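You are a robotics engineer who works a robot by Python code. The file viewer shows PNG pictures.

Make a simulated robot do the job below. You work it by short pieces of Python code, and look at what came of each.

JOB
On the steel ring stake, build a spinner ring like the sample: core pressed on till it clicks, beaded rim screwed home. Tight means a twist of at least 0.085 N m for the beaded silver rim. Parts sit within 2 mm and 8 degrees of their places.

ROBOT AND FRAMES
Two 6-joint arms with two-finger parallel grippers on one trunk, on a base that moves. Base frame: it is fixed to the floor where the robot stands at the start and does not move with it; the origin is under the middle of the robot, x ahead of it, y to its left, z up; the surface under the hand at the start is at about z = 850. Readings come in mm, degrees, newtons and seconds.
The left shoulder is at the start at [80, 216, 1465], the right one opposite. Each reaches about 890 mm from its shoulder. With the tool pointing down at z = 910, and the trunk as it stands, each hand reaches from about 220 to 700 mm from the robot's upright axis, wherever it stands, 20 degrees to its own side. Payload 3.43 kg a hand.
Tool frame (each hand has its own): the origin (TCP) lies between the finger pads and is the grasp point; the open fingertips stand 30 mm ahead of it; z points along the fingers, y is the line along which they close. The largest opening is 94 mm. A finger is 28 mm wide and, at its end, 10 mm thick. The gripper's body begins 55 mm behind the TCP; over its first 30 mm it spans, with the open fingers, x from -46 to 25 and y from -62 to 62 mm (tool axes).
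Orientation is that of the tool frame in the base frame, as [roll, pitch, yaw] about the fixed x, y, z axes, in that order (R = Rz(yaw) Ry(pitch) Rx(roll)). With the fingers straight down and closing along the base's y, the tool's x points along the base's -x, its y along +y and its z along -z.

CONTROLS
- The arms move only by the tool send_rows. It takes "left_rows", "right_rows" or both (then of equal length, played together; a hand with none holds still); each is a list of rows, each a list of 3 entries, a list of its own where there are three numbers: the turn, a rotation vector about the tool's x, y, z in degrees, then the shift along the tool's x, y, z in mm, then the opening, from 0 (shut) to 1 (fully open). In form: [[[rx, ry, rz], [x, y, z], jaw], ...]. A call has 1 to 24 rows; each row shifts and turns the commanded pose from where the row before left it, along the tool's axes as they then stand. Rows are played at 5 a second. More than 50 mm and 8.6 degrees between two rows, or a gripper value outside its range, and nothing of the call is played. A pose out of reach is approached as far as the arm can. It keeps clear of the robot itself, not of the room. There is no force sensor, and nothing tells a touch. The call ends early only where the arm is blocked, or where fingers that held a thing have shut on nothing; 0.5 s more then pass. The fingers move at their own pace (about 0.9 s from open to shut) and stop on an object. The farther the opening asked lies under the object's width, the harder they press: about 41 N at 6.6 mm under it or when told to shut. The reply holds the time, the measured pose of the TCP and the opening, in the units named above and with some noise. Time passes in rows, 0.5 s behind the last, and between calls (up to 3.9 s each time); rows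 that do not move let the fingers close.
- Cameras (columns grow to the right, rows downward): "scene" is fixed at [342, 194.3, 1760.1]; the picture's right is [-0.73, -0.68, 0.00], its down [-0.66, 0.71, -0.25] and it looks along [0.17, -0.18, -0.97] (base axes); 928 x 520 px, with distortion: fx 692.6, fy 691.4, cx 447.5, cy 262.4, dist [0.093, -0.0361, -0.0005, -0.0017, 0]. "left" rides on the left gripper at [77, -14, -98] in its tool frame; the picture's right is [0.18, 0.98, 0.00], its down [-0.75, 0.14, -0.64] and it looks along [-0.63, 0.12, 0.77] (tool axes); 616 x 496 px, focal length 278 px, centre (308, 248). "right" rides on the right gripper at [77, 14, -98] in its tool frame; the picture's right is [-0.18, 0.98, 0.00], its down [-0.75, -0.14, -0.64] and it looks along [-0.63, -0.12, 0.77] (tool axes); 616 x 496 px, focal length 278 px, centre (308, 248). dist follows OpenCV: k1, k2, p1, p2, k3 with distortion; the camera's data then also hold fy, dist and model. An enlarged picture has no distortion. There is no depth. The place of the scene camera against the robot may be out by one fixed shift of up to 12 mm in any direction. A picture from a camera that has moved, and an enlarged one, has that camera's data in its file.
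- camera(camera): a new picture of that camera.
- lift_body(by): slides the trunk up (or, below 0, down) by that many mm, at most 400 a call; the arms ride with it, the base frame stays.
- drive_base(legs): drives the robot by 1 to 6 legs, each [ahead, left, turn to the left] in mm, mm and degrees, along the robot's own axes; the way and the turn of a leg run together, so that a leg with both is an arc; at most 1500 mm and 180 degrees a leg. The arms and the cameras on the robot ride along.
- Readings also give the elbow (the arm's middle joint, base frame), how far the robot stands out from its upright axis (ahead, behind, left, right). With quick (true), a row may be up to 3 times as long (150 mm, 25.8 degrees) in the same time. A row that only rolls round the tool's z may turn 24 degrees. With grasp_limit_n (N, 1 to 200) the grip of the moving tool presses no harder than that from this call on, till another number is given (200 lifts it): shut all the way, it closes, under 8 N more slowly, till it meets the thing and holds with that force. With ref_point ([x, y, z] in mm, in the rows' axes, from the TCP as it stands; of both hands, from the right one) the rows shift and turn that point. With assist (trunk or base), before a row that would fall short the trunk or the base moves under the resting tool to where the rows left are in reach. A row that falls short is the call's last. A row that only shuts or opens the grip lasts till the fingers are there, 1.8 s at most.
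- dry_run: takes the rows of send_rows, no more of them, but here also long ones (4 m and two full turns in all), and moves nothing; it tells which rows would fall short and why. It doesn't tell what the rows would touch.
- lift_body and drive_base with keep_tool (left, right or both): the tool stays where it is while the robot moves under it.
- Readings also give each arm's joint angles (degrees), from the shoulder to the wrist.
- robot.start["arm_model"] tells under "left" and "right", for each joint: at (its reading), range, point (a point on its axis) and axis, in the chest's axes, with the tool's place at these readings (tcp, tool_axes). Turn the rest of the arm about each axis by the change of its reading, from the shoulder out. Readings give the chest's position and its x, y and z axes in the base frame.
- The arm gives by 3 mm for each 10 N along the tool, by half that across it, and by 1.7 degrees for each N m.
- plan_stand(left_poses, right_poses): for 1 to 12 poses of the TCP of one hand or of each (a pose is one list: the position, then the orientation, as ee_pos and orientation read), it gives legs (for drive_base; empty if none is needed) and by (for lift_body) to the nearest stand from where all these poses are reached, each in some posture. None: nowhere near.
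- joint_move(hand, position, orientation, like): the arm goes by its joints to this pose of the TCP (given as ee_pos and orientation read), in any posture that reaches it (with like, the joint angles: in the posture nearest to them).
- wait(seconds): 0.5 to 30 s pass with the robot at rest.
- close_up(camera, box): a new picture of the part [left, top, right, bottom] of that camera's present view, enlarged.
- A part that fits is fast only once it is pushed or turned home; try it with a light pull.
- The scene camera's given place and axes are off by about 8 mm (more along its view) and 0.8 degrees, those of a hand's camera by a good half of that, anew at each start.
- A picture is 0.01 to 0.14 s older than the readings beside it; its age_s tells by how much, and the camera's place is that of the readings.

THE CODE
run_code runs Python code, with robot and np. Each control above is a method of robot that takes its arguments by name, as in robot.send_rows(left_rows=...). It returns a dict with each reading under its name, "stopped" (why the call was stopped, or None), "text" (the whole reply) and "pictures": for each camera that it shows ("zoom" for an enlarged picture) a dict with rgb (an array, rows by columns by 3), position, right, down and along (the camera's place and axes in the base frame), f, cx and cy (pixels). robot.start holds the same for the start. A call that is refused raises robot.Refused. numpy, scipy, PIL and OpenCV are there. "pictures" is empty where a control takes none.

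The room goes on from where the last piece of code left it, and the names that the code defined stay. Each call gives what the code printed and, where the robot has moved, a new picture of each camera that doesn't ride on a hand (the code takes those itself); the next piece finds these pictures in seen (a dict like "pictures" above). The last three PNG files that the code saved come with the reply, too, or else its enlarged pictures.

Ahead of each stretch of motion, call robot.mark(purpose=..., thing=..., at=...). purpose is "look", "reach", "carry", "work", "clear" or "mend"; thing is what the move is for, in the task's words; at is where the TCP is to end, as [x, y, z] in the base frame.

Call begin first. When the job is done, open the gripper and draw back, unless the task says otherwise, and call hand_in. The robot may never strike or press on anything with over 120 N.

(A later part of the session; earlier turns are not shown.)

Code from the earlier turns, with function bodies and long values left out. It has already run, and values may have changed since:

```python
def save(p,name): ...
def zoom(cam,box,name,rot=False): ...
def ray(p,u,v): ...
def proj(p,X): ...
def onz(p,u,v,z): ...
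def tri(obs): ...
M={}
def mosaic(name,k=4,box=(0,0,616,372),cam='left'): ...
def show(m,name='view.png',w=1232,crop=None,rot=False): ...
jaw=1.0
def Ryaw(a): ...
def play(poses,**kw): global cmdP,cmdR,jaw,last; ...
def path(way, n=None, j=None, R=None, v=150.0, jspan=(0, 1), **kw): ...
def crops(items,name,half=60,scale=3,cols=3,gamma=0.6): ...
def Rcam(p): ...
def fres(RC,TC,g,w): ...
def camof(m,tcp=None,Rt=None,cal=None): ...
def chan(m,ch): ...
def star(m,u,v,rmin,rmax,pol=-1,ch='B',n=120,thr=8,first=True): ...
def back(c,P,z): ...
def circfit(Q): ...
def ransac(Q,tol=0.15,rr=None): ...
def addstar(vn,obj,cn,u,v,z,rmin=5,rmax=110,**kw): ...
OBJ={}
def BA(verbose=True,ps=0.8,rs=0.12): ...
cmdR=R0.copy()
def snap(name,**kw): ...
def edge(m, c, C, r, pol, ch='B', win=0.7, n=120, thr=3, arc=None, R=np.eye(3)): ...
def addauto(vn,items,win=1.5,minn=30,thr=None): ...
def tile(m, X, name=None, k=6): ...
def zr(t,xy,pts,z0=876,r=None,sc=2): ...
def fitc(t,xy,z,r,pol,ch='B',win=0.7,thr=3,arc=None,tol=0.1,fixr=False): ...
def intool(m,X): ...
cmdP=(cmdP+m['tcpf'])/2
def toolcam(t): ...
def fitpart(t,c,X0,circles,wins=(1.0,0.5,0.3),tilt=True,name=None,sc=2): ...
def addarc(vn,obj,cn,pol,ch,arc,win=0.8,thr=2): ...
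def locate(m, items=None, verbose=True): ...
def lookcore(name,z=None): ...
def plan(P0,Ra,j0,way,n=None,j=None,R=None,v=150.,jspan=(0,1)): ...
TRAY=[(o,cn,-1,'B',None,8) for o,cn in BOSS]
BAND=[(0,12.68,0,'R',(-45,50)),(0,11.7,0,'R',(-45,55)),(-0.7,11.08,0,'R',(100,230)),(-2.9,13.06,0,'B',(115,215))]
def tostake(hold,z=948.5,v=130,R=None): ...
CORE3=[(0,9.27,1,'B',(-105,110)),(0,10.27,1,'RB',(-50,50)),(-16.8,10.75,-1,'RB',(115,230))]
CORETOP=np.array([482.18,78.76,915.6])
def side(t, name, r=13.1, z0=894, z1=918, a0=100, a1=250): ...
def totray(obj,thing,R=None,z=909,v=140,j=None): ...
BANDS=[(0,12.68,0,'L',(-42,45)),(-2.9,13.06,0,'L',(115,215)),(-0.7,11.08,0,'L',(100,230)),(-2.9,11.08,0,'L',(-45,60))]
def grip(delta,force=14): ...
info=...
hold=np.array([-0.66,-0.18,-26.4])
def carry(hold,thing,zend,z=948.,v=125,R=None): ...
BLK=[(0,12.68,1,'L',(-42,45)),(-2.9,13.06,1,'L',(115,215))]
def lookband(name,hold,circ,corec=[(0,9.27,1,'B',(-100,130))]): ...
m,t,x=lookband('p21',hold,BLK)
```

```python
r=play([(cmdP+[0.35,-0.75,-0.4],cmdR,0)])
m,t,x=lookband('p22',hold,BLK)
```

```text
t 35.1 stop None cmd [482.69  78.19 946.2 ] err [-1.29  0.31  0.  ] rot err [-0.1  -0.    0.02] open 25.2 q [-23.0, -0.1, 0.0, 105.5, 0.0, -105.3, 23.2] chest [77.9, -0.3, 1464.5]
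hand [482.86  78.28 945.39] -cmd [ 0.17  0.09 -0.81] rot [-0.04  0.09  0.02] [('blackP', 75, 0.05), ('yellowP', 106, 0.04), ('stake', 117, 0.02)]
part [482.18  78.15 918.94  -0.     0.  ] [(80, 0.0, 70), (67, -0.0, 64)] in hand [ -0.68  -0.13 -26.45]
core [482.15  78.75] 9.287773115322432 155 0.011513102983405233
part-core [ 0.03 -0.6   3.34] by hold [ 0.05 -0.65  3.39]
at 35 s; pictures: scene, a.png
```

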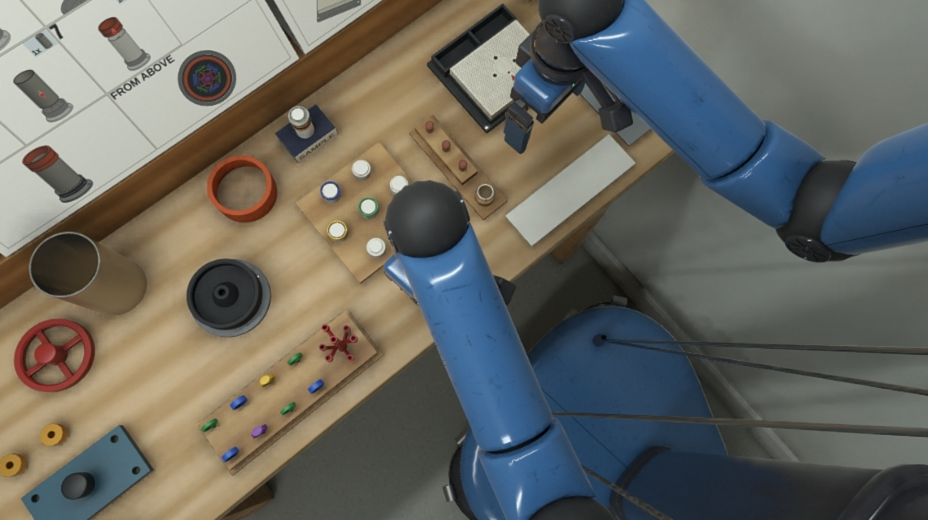

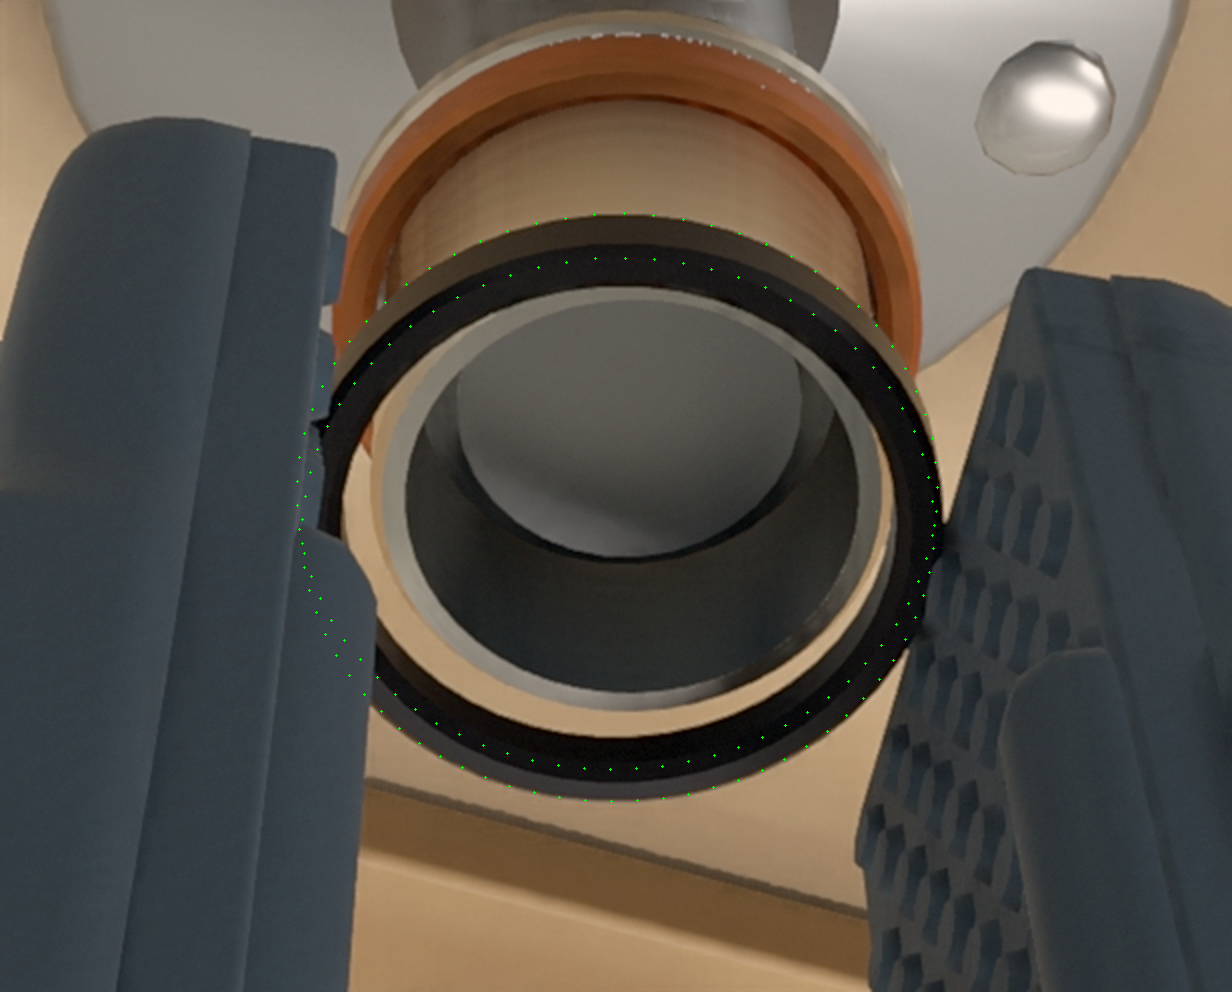

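```python
a=np.array([482.55,78.85,cmdP[2]])
r=play([(a+[0,0,-dz],cmdR,0) for dz in (0.5,1.7,4,7,10,11.7,12.2)])
m=snap('p23');locate(m);t=tile(m,m['tcpf']+hold+[0,0,-4],'a.png');side(t,'b.png')
```

```text
t 36.6 stop None cmd [482.55  78.85 934.  ] err [-0.85 -0.25  0.1 ] rot err [ 0.   -0.    0.12] open 25.2 q [-22.9, -0.4, 0.0, 103.6, 0.0, -103.1, 23.1] chest [77.9, -0.4, 1464.5]
hand [482.58  78.88 932.87] -cmd [ 0.03  0.03 -1.13] rot [-0.01  0.05  0.01] [('blackP', 77, 0.06), ('yellowP', 46, 0.04), ('stake', 101, 0.02)]
at 37 s; pictures: scene, a.png, b.png
```

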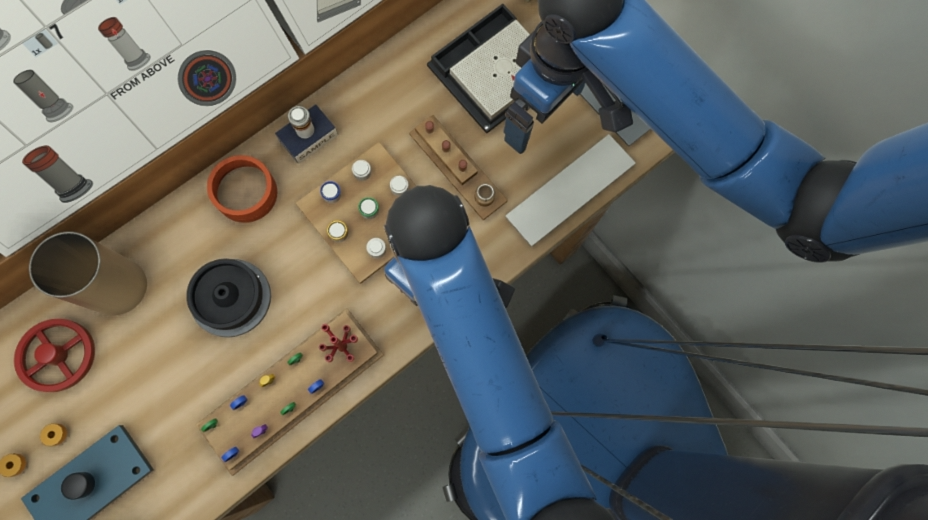

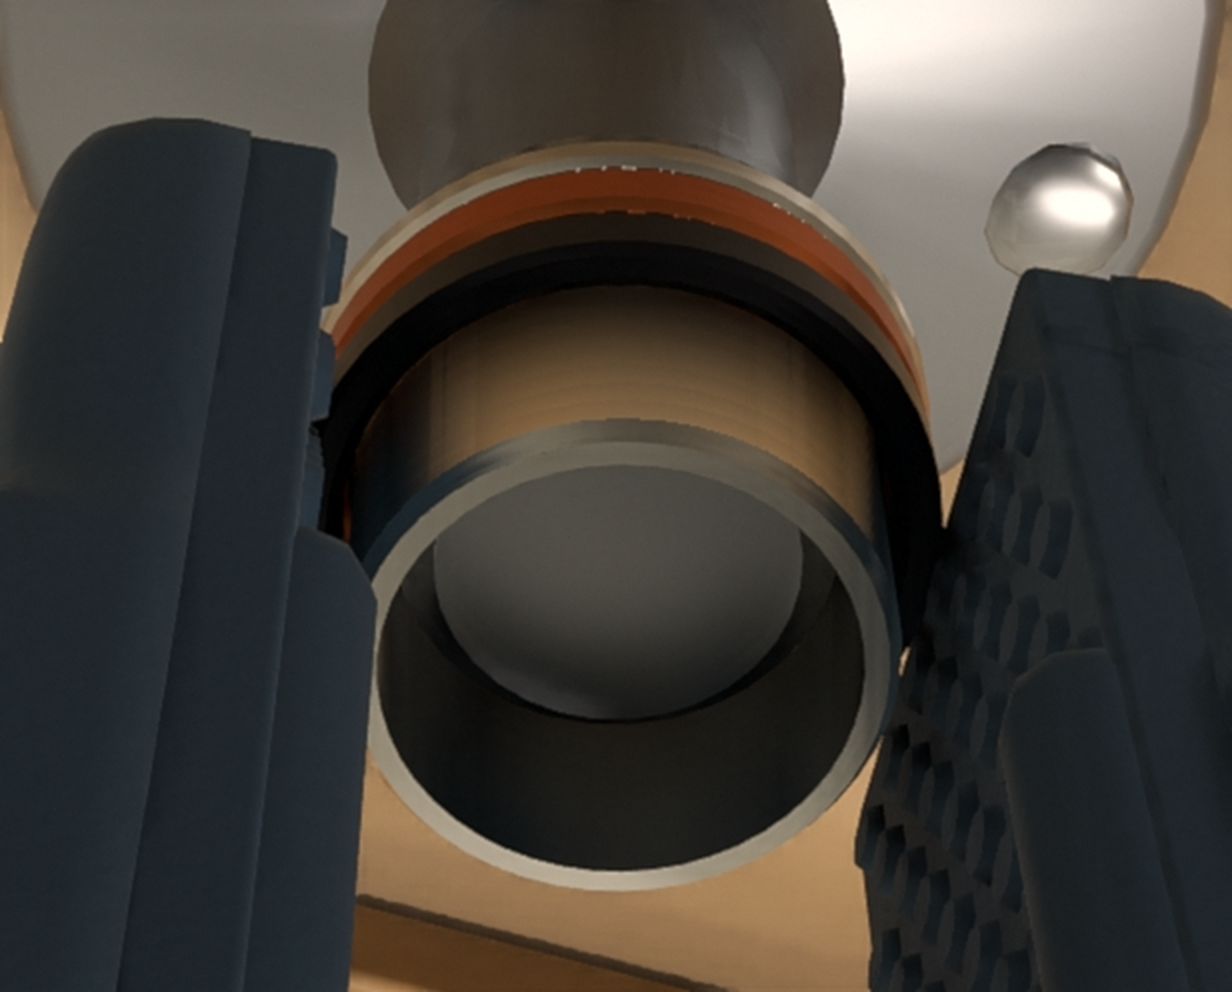

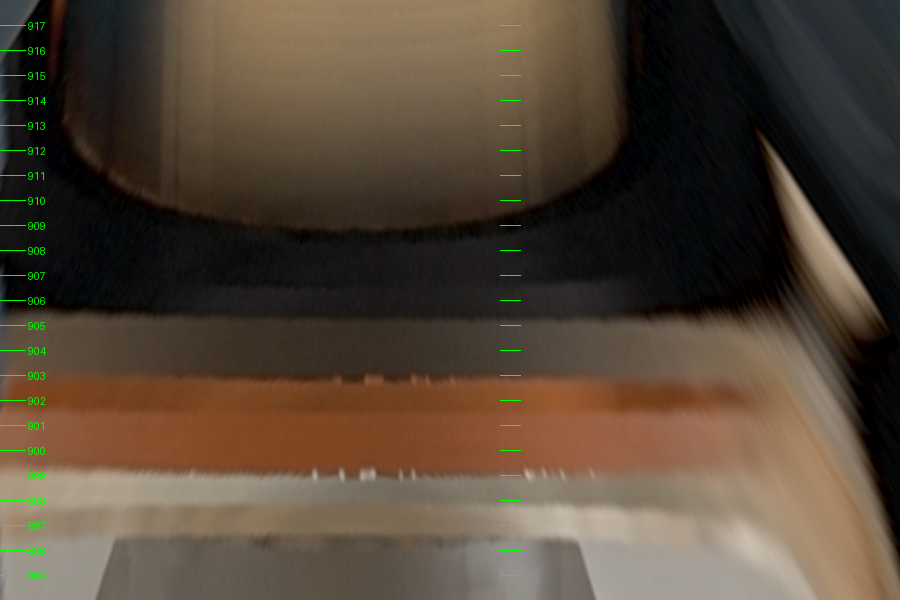

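```python
robot.mark(purpose='clear',thing='black band',at=[482.6,78.9,933])
r=play([(cmdP,cmdR,0.36)])
m=snap('p24');locate(m);t=tile(m,[*CORETOP[:2],906]);side(t,'b.png')
r=totray('yellowP','yellow band')
m=snap('p25');locate(m,TRAY);print('off',m['tcpf']-[*OBJ['yellowP'],901.5]);t=tile(m,[*OBJ['yellowP'],875],'a.png')
```

```text
t 37.2 stop None cmd [482.55  78.85 934.  ] err [-0.65 -0.15 -0.2 ] rot err [ 0.   -0.    0.12] open 34.6 q [-22.9, -0.4, 0.0, 103.5, 0.0, -103.1, 23.1] chest [77.9, -0.3, 1464.5]
hand [482.8   78.93 932.48] -cmd [ 0.25  0.08 -1.52] rot [-0.    0.07  0.01] [('greenP', 30, 0.03), ('yellowP', 45, 0.03), ('stake', 76, 0.02)]
t 39.5 stop None cmd [622.81 111.69 909.  ] err [-0.51  0.81 -1.8 ] rot err [ 0.   -0.    0.12] open 34.6 q [-12.6, 19.7, 0.0, 72.7, 0.1, -92.3, 12.8] chest [77.8, -0.4, 1464.5]
hand [621.82 112.2  906.4 ] -cmd [-0.98  0.51 -2.6 ] rot [ 0.05 -0.05  0.05] [('blackP', 82, 0.04), ('greenP', 120, 0.04), ('orangeP', 82, 0.05), ('yellowP', 118, 0.04), ('rimP', 77, 0.02)]
off [-0.68  0.41  4.9 ]
at 39 s; pictures: scene, b.png, a.png
```

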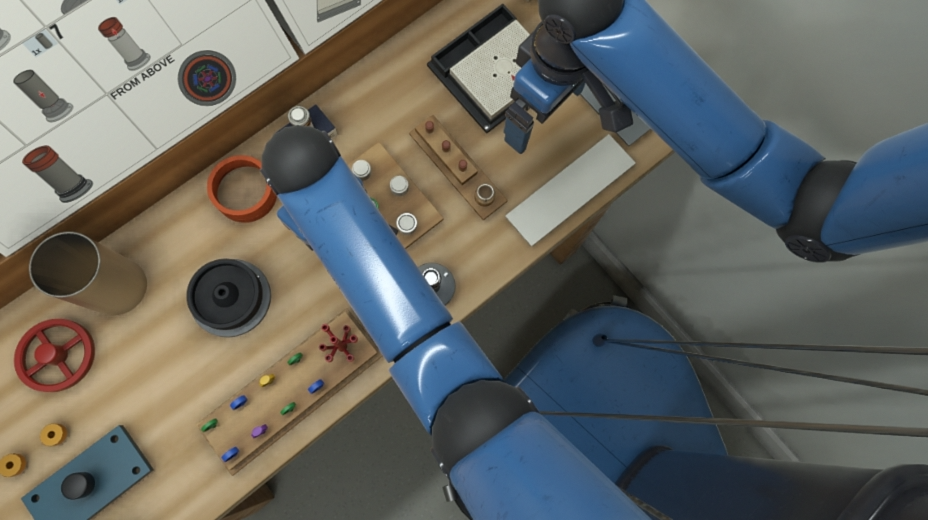

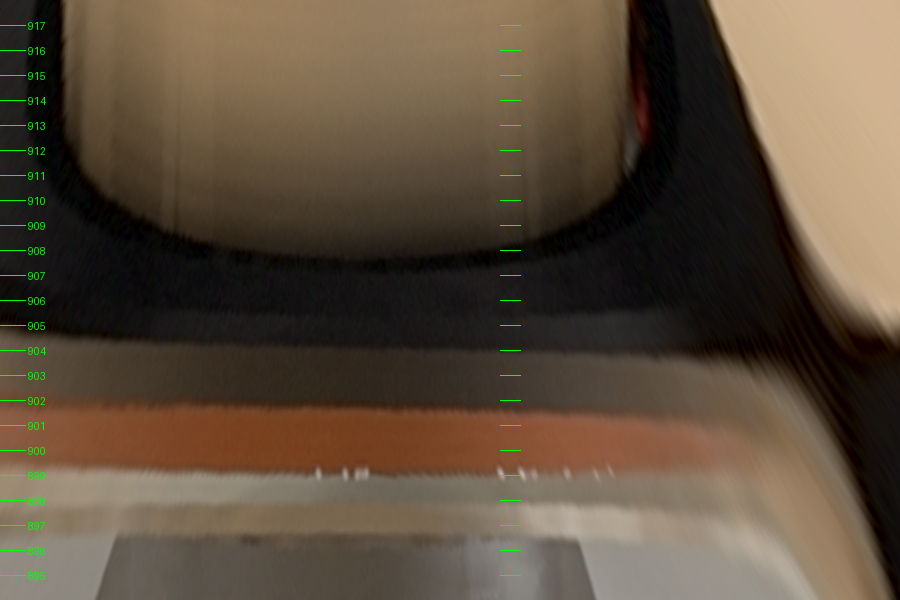

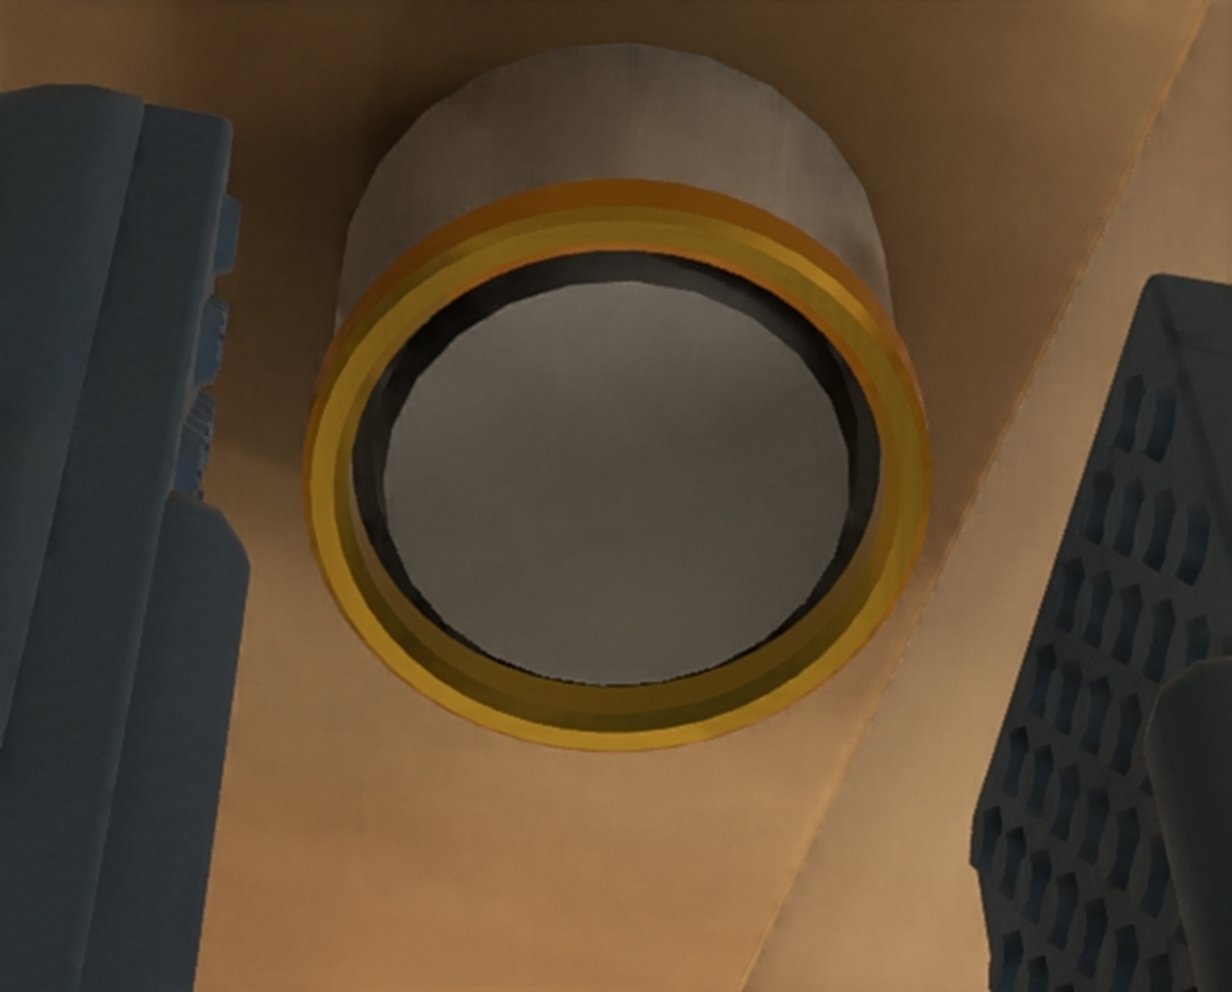

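```python
r=grip([0.45,-0.05,-5.2])
m=snap('p26');locate(m,TRAY);print('off',m['tcpf']-[*OBJ['yellowP'],901.5]);t=tile(m,[*OBJ['yellowP'],875])
YEL=[(0,12.68,1,'B',(-42,45)),(-2.9,13.06,1,'B',(115,215))]
x,info=fitpart(t,camof(t),[*OBJ['yellowP'],875.45],YEL,tilt=False,name='a.png');print(x,info,x[:3]-m['tcpf'])
x2,info=fitpart(t,camof(t),x[:3],BAND,wins=(0.4,0.3));print(x2,info,x2[:3]-m['tcpf'])
```

```text
t 41.8 stop None cmd [623.26 111.64 903.8 ] err [ 0.34 -0.74 -2.2 ] rot err [ 0.   -0.    0.12] open 25.4 q [-12.7, 20.0, 0.0, 71.3, 0.0, -91.4, 12.9] chest [77.8, -0.3, 1464.5]
hand [622.87 111.24 901.6 ] -cmd [-0.38 -0.4  -2.2 ] rot [ 0.08 -0.07  0.08] [('blackP', 85, 0.05), ('greenP', 120, 0.04), ('orangeP', 82, 0.05), ('yellowP', 96, 0.04), ('rimP', 73, 0.02)]
off [ 0.37 -0.55  0.1 ]
[622.54 111.04 875.83  -0.     0.  ] [(80, 0.0, 80), (72, 0.0, 67)] [ -0.34  -0.2  -25.77]
[622.84 111.18 875.22   0.13  -0.2 ] [(75, 0.0, 33), (80, 0.0, 80), (79, 0.0, 75), (73, -0.0, 64)] [ -0.03  -0.06 -26.38]
at 42 s; pictures: scene, a.png
```

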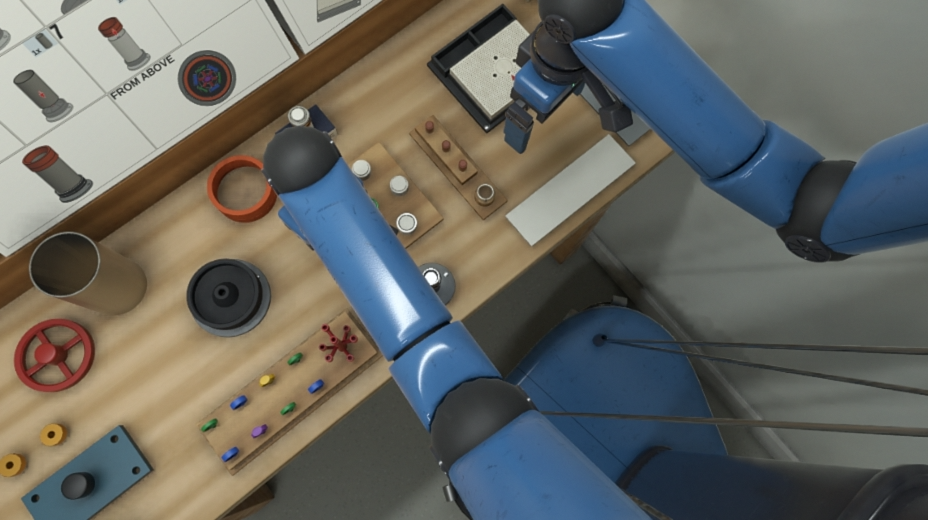

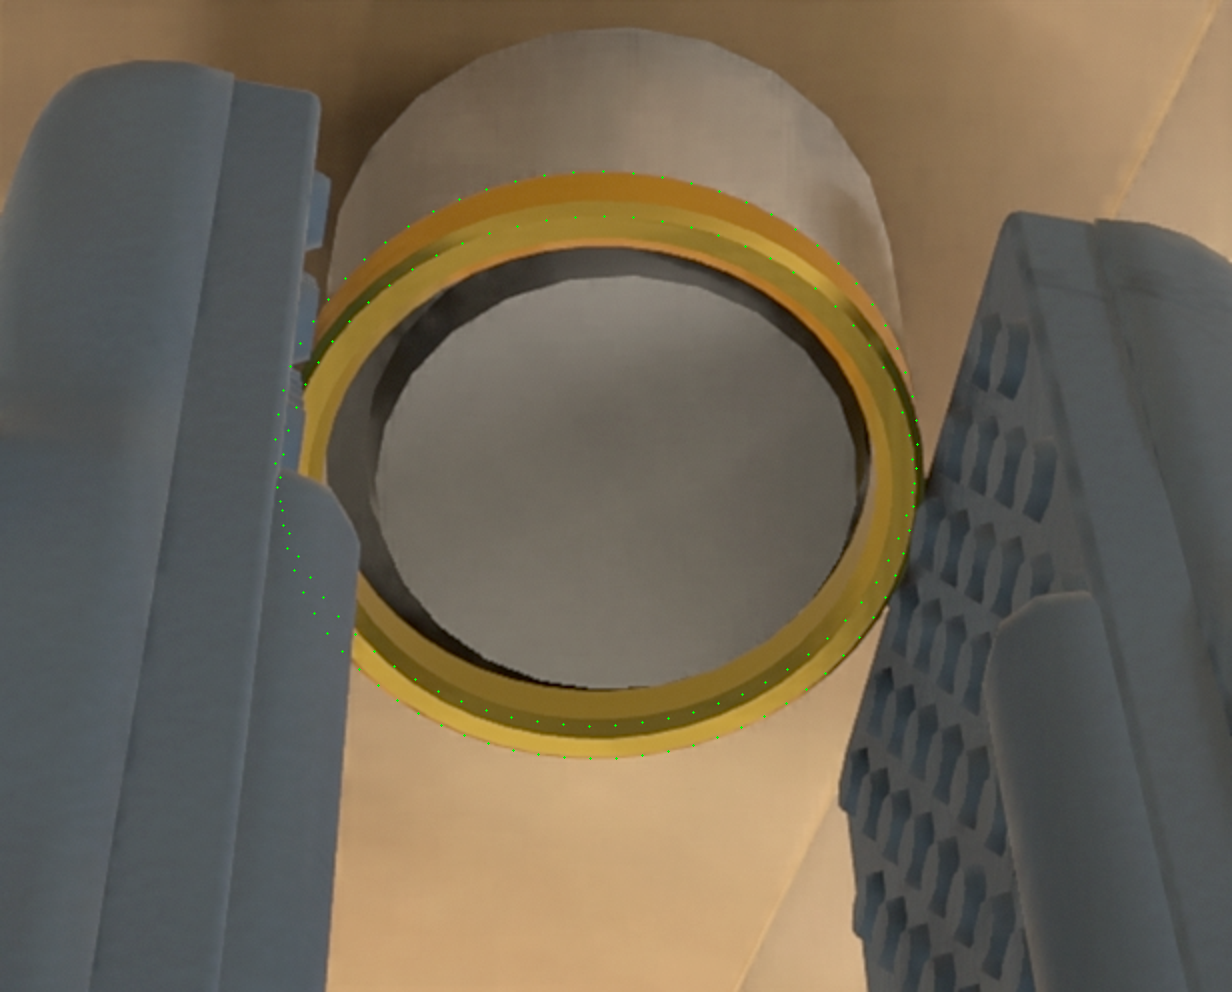

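```python
hold=np.array([-0.14,-0.11,-26.15])
ERR=np.array([0.3,0.05])
def carry(hold,thing,zend,z=947.5,v=125,R=None):
    tgt=np.r_[CORETOP[:2]-hold[:2]-ERR,z]
    robot.mark(purpose='carry',thing=thing,at=[tgt[0],tgt[1],zend])
    d=tgt-cmdP;d[2]=0;d/=np.linalg.norm(d)
    ps=[(cmdP+[0,0,dz],cmdR,0) for dz in (1.5,4.5)]
    ps+=plan(ps[-1][0],cmdR,0,[[cmdP[0]+8*d[0],cmdP[1]+8*d[1],955],[tgt[0]-3*d[0],tgt[1]-3*d[1],z+18],tgt+[0,0,1.5]],j=0,v=v,R=R)
    ps.append((tgt,ps[-1][1],0))
    return play(ps)
r=carry(hold,'yellow band',935.3)
YEL=[(0,12.76,1,'B',(-42,45)),(-2.9,13.08,1,'B',(115,215))]
m,t,x=lookband('p27',hold,YEL)
```

```text
t 44.6 stop None cmd [482.02  78.82 947.5 ] err [-0.82 -0.72 -1.4 ] rot err [ 0.   -0.    0.12] open 25.4 q [-23.1, -0.3, 0.0, 105.9, 0.0, -105.6, 23.3] chest [78.0, -0.4, 1464.5]
hand [481.28  78.66 946.44] -cmd [-0.74 -0.16 -1.06] rot [-0.01  0.07  0.02] [('blackP', 77, 0.04), ('yellowP', 73, 0.06), ('stake', 117, 0.02)]
part [481.41  78.51 919.89   0.    -0.  ] [(68, 0.01, 65), (71, -0.0, 61)] in hand [  0.12  -0.15 -26.55]
core [481.98  78.76] 9.26354485117792 170 0.01519895013287168
part-core [-0.57 -0.25  4.29] by hold [-0.84 -0.21  4.69]
at 45 s; pictures: scene, a.png
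```

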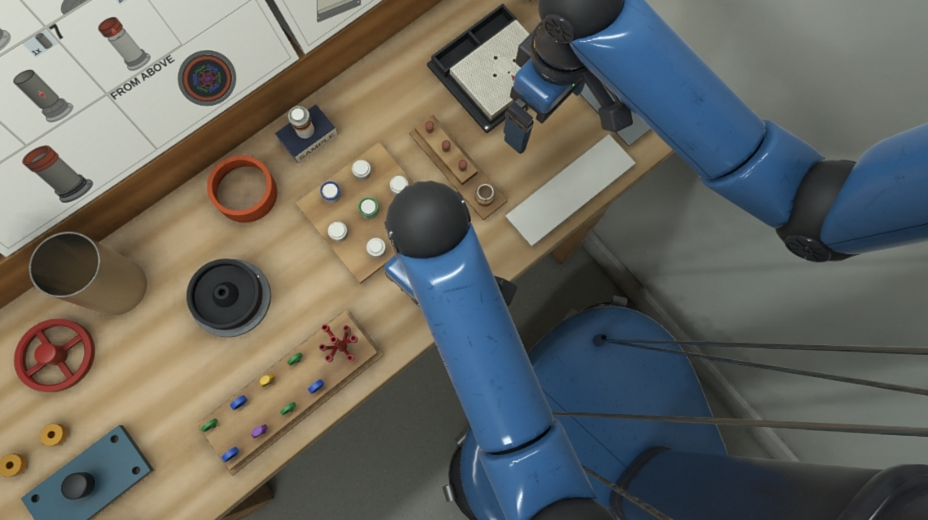

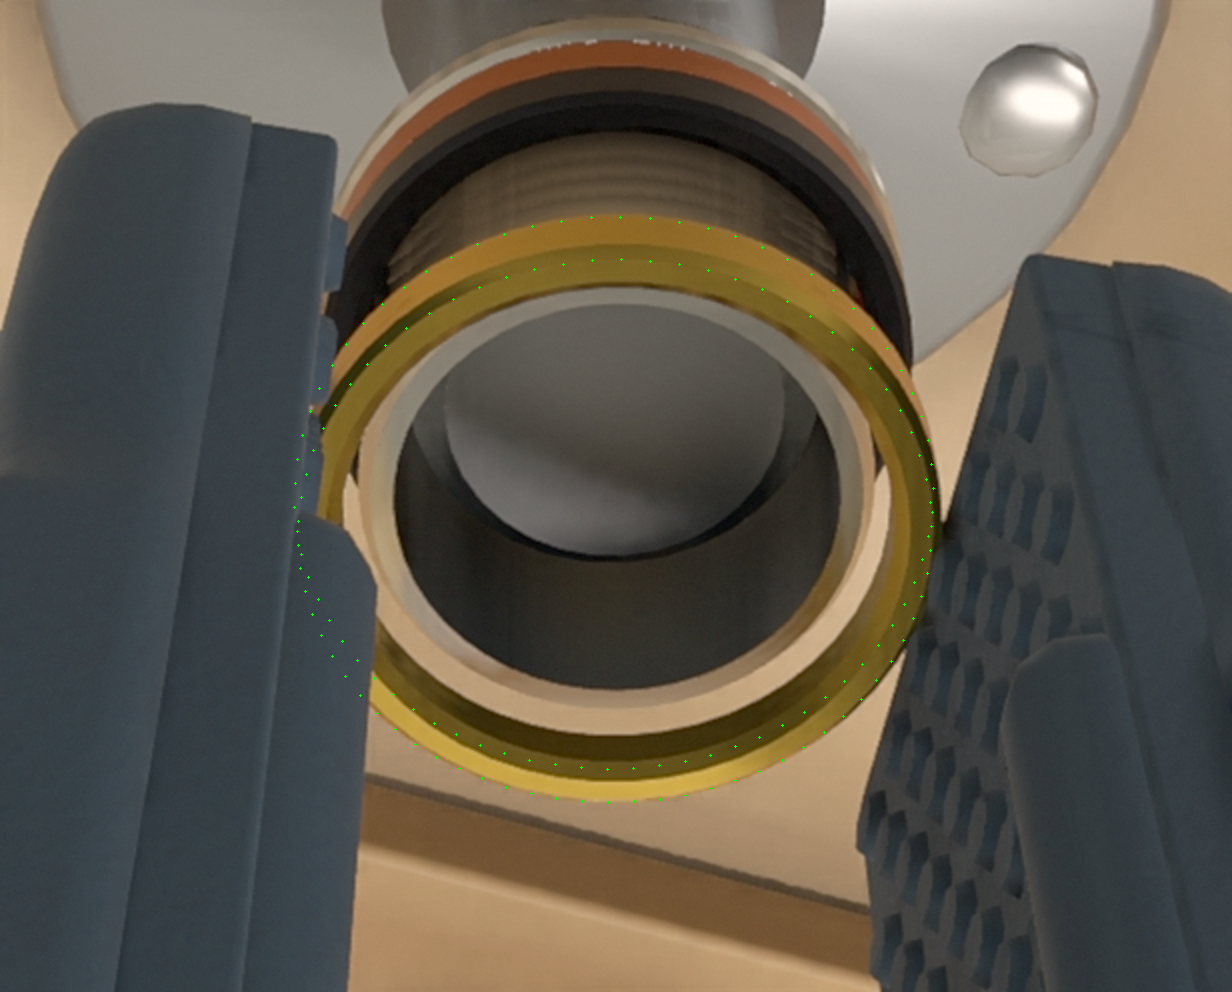

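```python
a=cmdP+[0.5,0.1,0]
r=play([(a+[-0.25*min(dz/5,1),0,-dz],cmdR,0) for dz in (0.7,1.8,3.3,6,9,10.6,11.1)])
m=snap('p28');locate(m);t=tile(m,m['tcpf']+hold+[0,0,-4],'a.png');side(t,'b.png')
```

```text
t 46.2 stop None cmd [482.27  78.92 936.4 ] err [-1.47 -0.22 -0.8 ] rot err [ 0.   -0.    0.12] open 25.4 q [-23.0, -0.4, 0.0, 104.0, 0.0, -103.6, 23.2] chest [77.8, -0.3, 1464.5]
hand [482.19  78.84 935.27] -cmd [-0.08 -0.08 -1.13] rot [-0.05  0.09  0.01] [('blackP', 70, 0.05), ('yellowP', 43, 0.05), ('stake', 106, 0.02)]
at 46 s; pictures: scene, a.png, b.png
```

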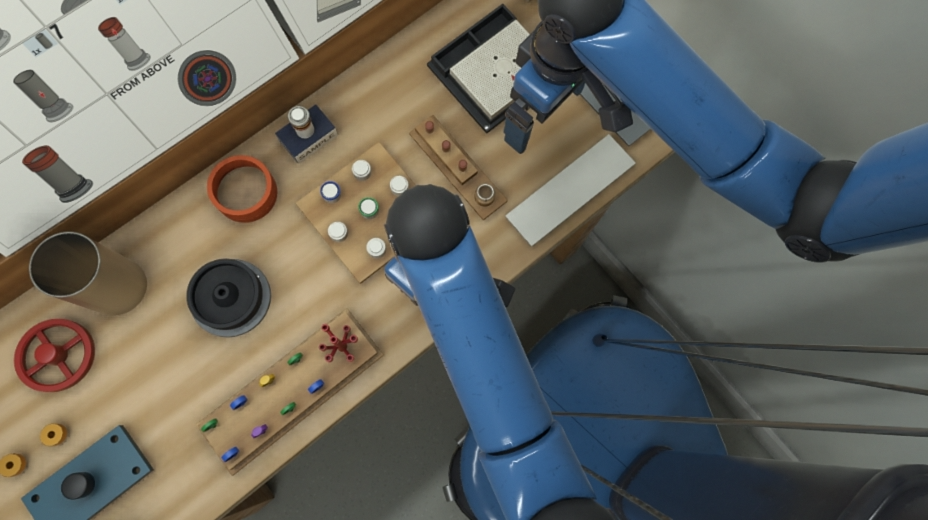

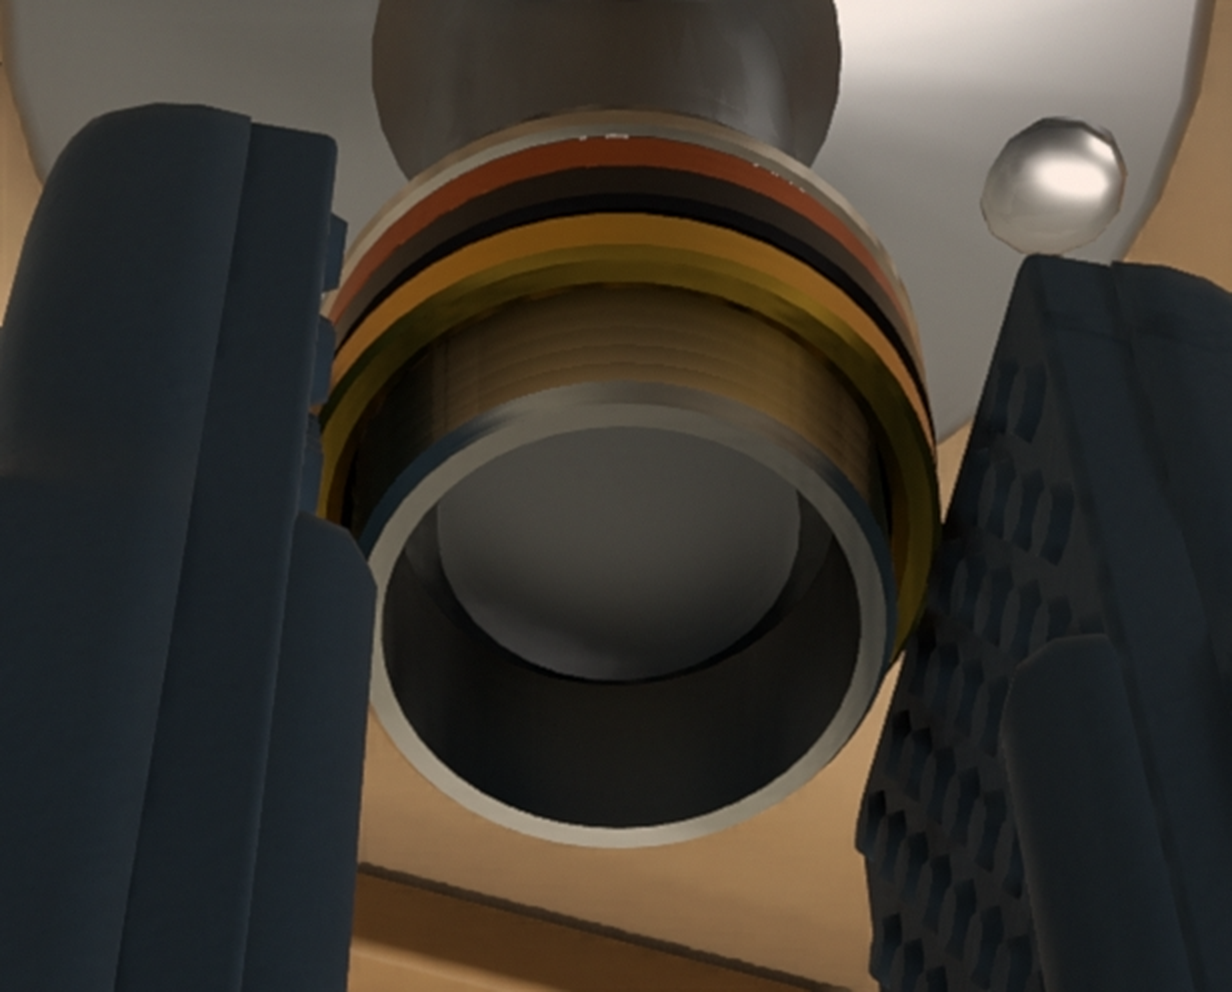

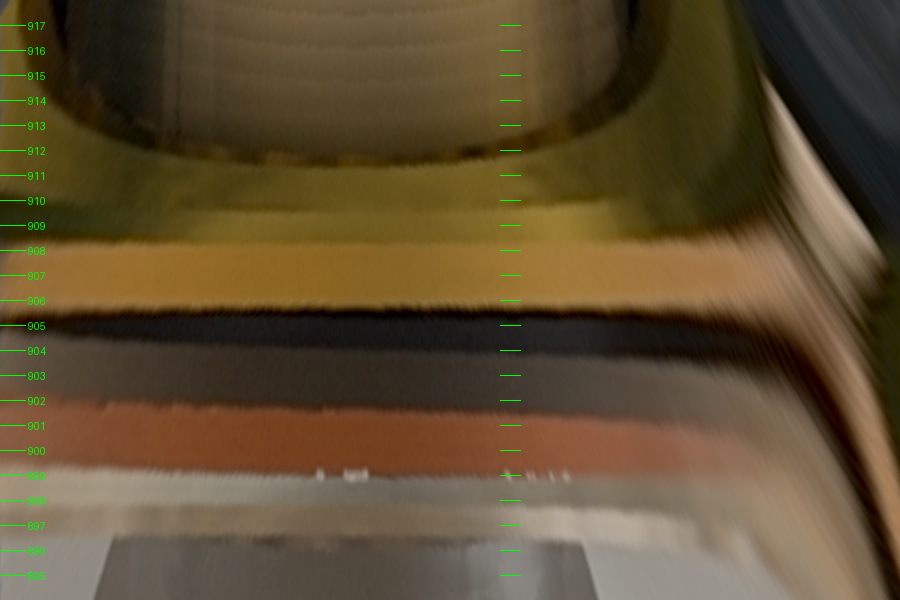

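```python
robot.mark(purpose='clear',thing='yellow band',at=[482.2,78.8,935.3])
r=play([(cmdP,cmdR,0.36)])
m=snap('p29');locate(m);t=tile(m,[*CORETOP[:2],906]);side(t,'b.png')
r=totray('blueP','blue band',z=910)
m=snap('p30');locate(m,TRAY);print('off',m['tcpf']-[*OBJ['blueP'],901.5]);t=tile(m,[*OBJ['blueP'],875],'a.png')
```

```text
t 46.9 stop None cmd [482.27  78.92 936.4 ] err [-1.27 -0.22 -1.1 ] rot err [ 0.   -0.    0.12] open 33.9 q [-23.0, -0.4, 0.0, 103.9, 0.0, -103.6, 23.2] chest [77.9, -0.3, 1464.5]
hand [482.42  78.85 934.94] -cmd [ 0.15 -0.07 -1.46] rot [-0.06  0.08  0.01] [('greenP', 39, 0.03), ('yellowP', 46, 0.03), ('stake', 83, 0.02)]
t 49.3 stop None cmd [668.63  79.21 910.  ] err [-0.63 -0.91 -1.3 ] rot err [-0.    0.1   0.12] open 33.9 q [-15.1, 30.1, 0.0, 56.5, 0.0, -86.7, 15.3] chest [77.9, -0.3, 1464.5]
hand [667.9   79.   908.56] -cmd [-0.73 -0.21 -1.44] rot [0.03 0.07 0.08] [('blackP', 65, 0.08), ('blueP', 116, 0.05), ('greenP', 118, 0.06), ('orangeP', 67, 0.06), ('yellowP', 69, 0.04)]
off [-0.43 -0.31  7.06]
at 49 s; pictures: scene, b.png, a.png
```

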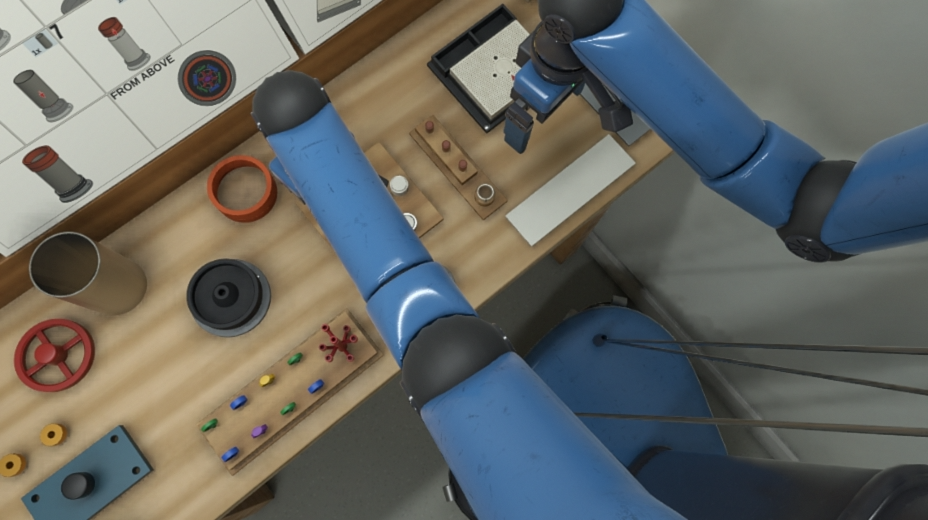

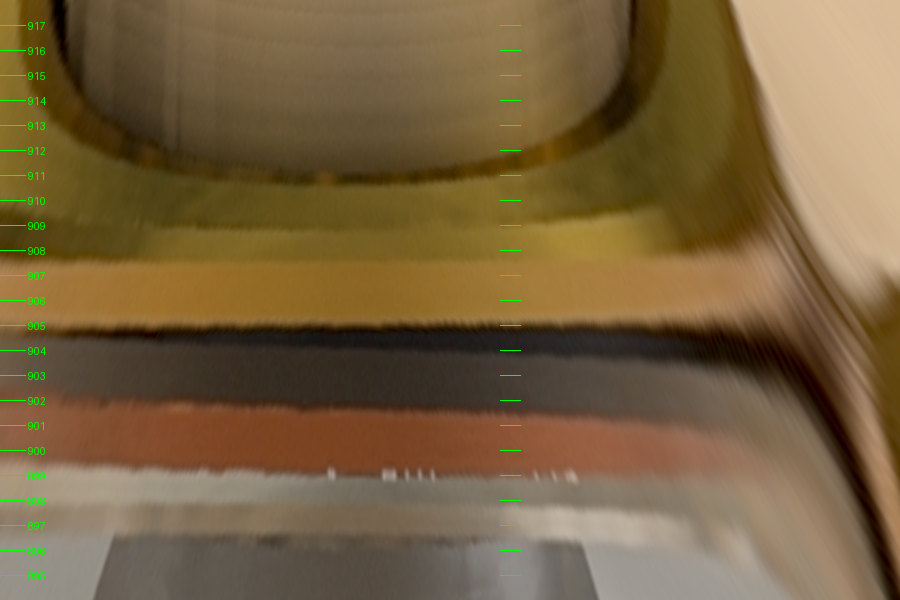

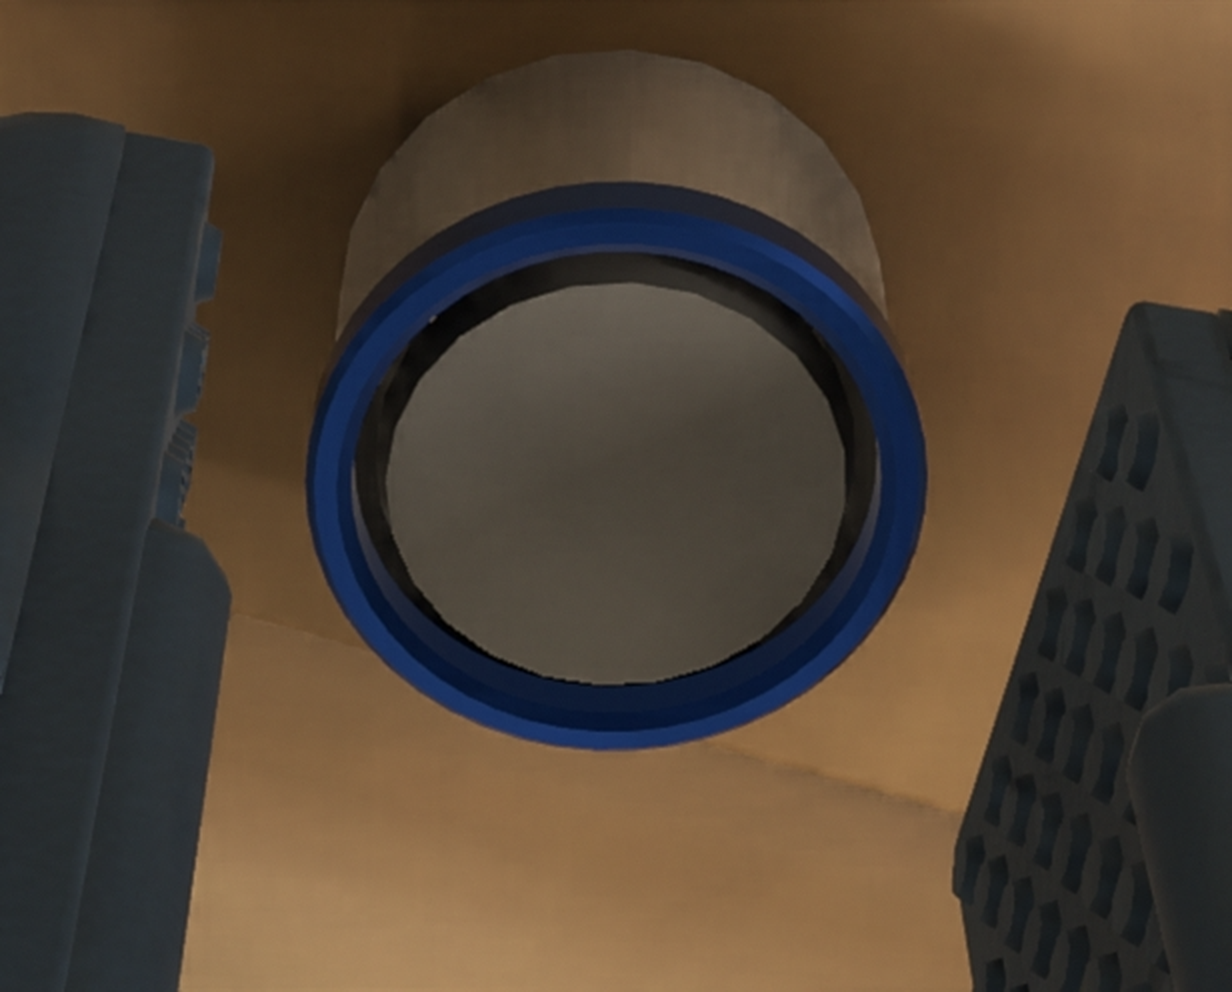

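```python
r=grip([0.2,0.5,-6.9])
m=snap('p31');locate(m,TRAY);print('off',m['tcpf']-[*OBJ['blueP'],901.5]);t=tile(m,[*OBJ['blueP'],875])
BLU=[(0,12.70,1,'R',(-42,45)),(-2.9,13.06,1,'R',(115,215))]
x,info=fitpart(t,camof(t),[*OBJ['blueP'],875.45],BLU,tilt=False,name='a.png');print(x,info,x[:3]-m['tcpf'])
def atz(t,X,z):
    o=camof(t)['position'];return o+(X[:3]-o)*(z-o[2])/(X[2]-o[2])
hold=atz(t,x,875.45)-m['tcpf'];print(hold)
```

```text
t 51.4 stop None cmd [668.83  79.71 903.1 ] err [ 0.37  0.29 -0.8 ] rot err [-0.    0.1   0.12] open 25.3 q [-15.0, 30.6, 0.0, 54.5, 0.0, -85.2, 15.2] chest [77.8, -0.3, 1464.5]
hand [668.73  79.59 901.69] -cmd [-0.1  -0.12 -1.41] rot [0.05 0.03 0.07] [('blackP', 49, 0.06), ('blueP', 99, 0.04), ('greenP', 118, 0.06), ('orangeP', 71, 0.04), ('yellowP', 67, 0.04)]
off [0.4  0.28 0.19]
[668.67  79.48 875.29  -0.     0.  ] [(80, -0.0, 75), (73, -0.0, 68)] [ -0.06  -0.11 -26.39]
[ -0.16  -0.13 -26.24]
at 51 s; pictures: scene, a.png
```

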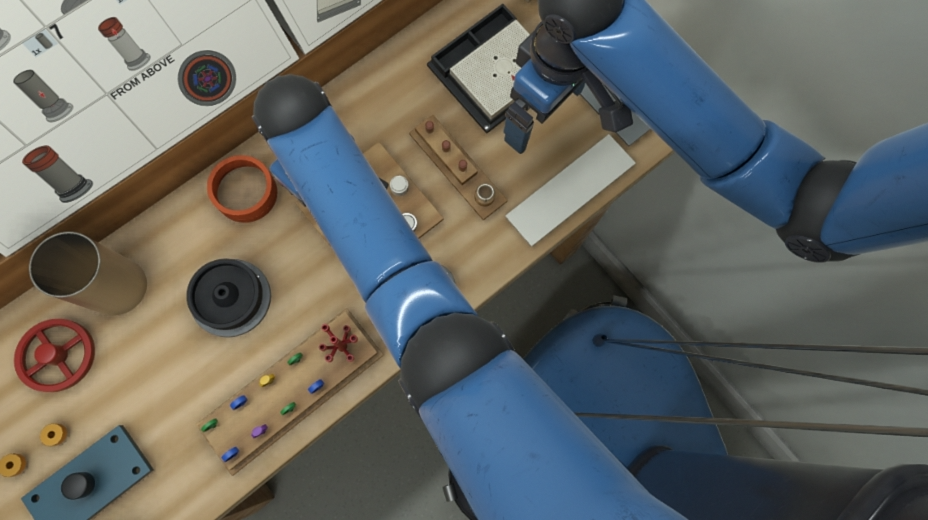

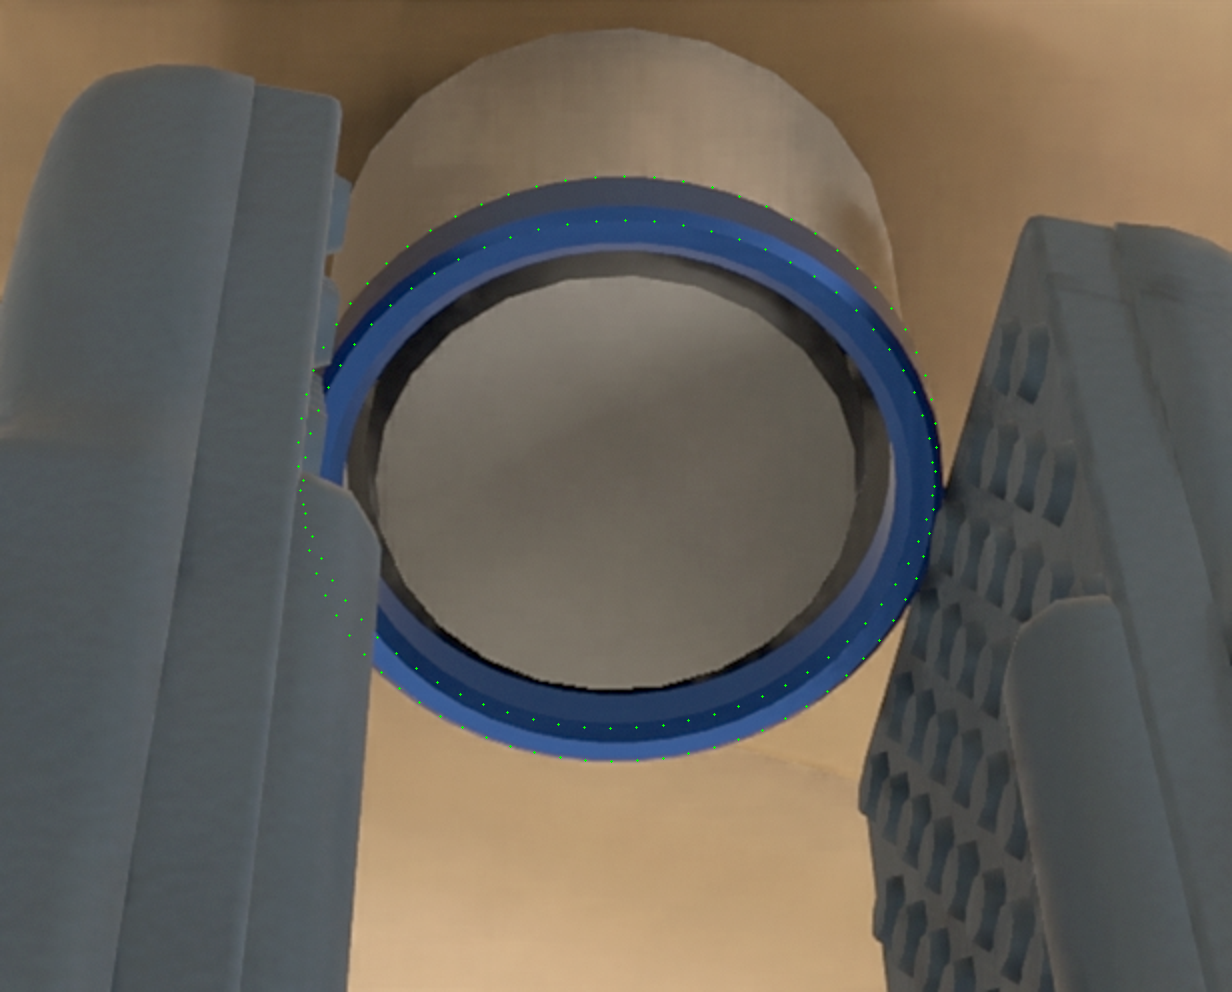

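```python
ERR=np.array([0.0,0.0])
r=carry(hold,'blue band',938.3)
m,t,x=lookband('p32',hold,BLU)
```

```text
t 54.5 stop None cmd [482.34  78.89 947.5 ] err [ 1.16  1.91 -1.5 ] rot err [-0.    0.1   0.12] open 25.1 q [-22.8, -0.1, 0.0, 105.6, 0.0, -105.5, 23.1] chest [78.2, -0.4, 1464.5]
hand [483.27  79.28 945.83] -cmd [ 0.93  0.39 -1.67] rot [-0.    0.15  0.03] [('blackP', 79, 0.05), ('yellowP', 81, 0.08), ('stake', 117, 0.02)]
part [483.23  79.15 919.34  -0.     0.  ] [(80, 0.0, 73), (64, -0.0, 58)] in hand [ -0.04  -0.13 -26.49]
core [482.03  78.76] 9.274053497103703 180 0.012108175884842325
part-core [1.21 0.39 3.74] by hold [1.08 0.39 4.  ]
at 55 s; pictures: scene, a.png
```

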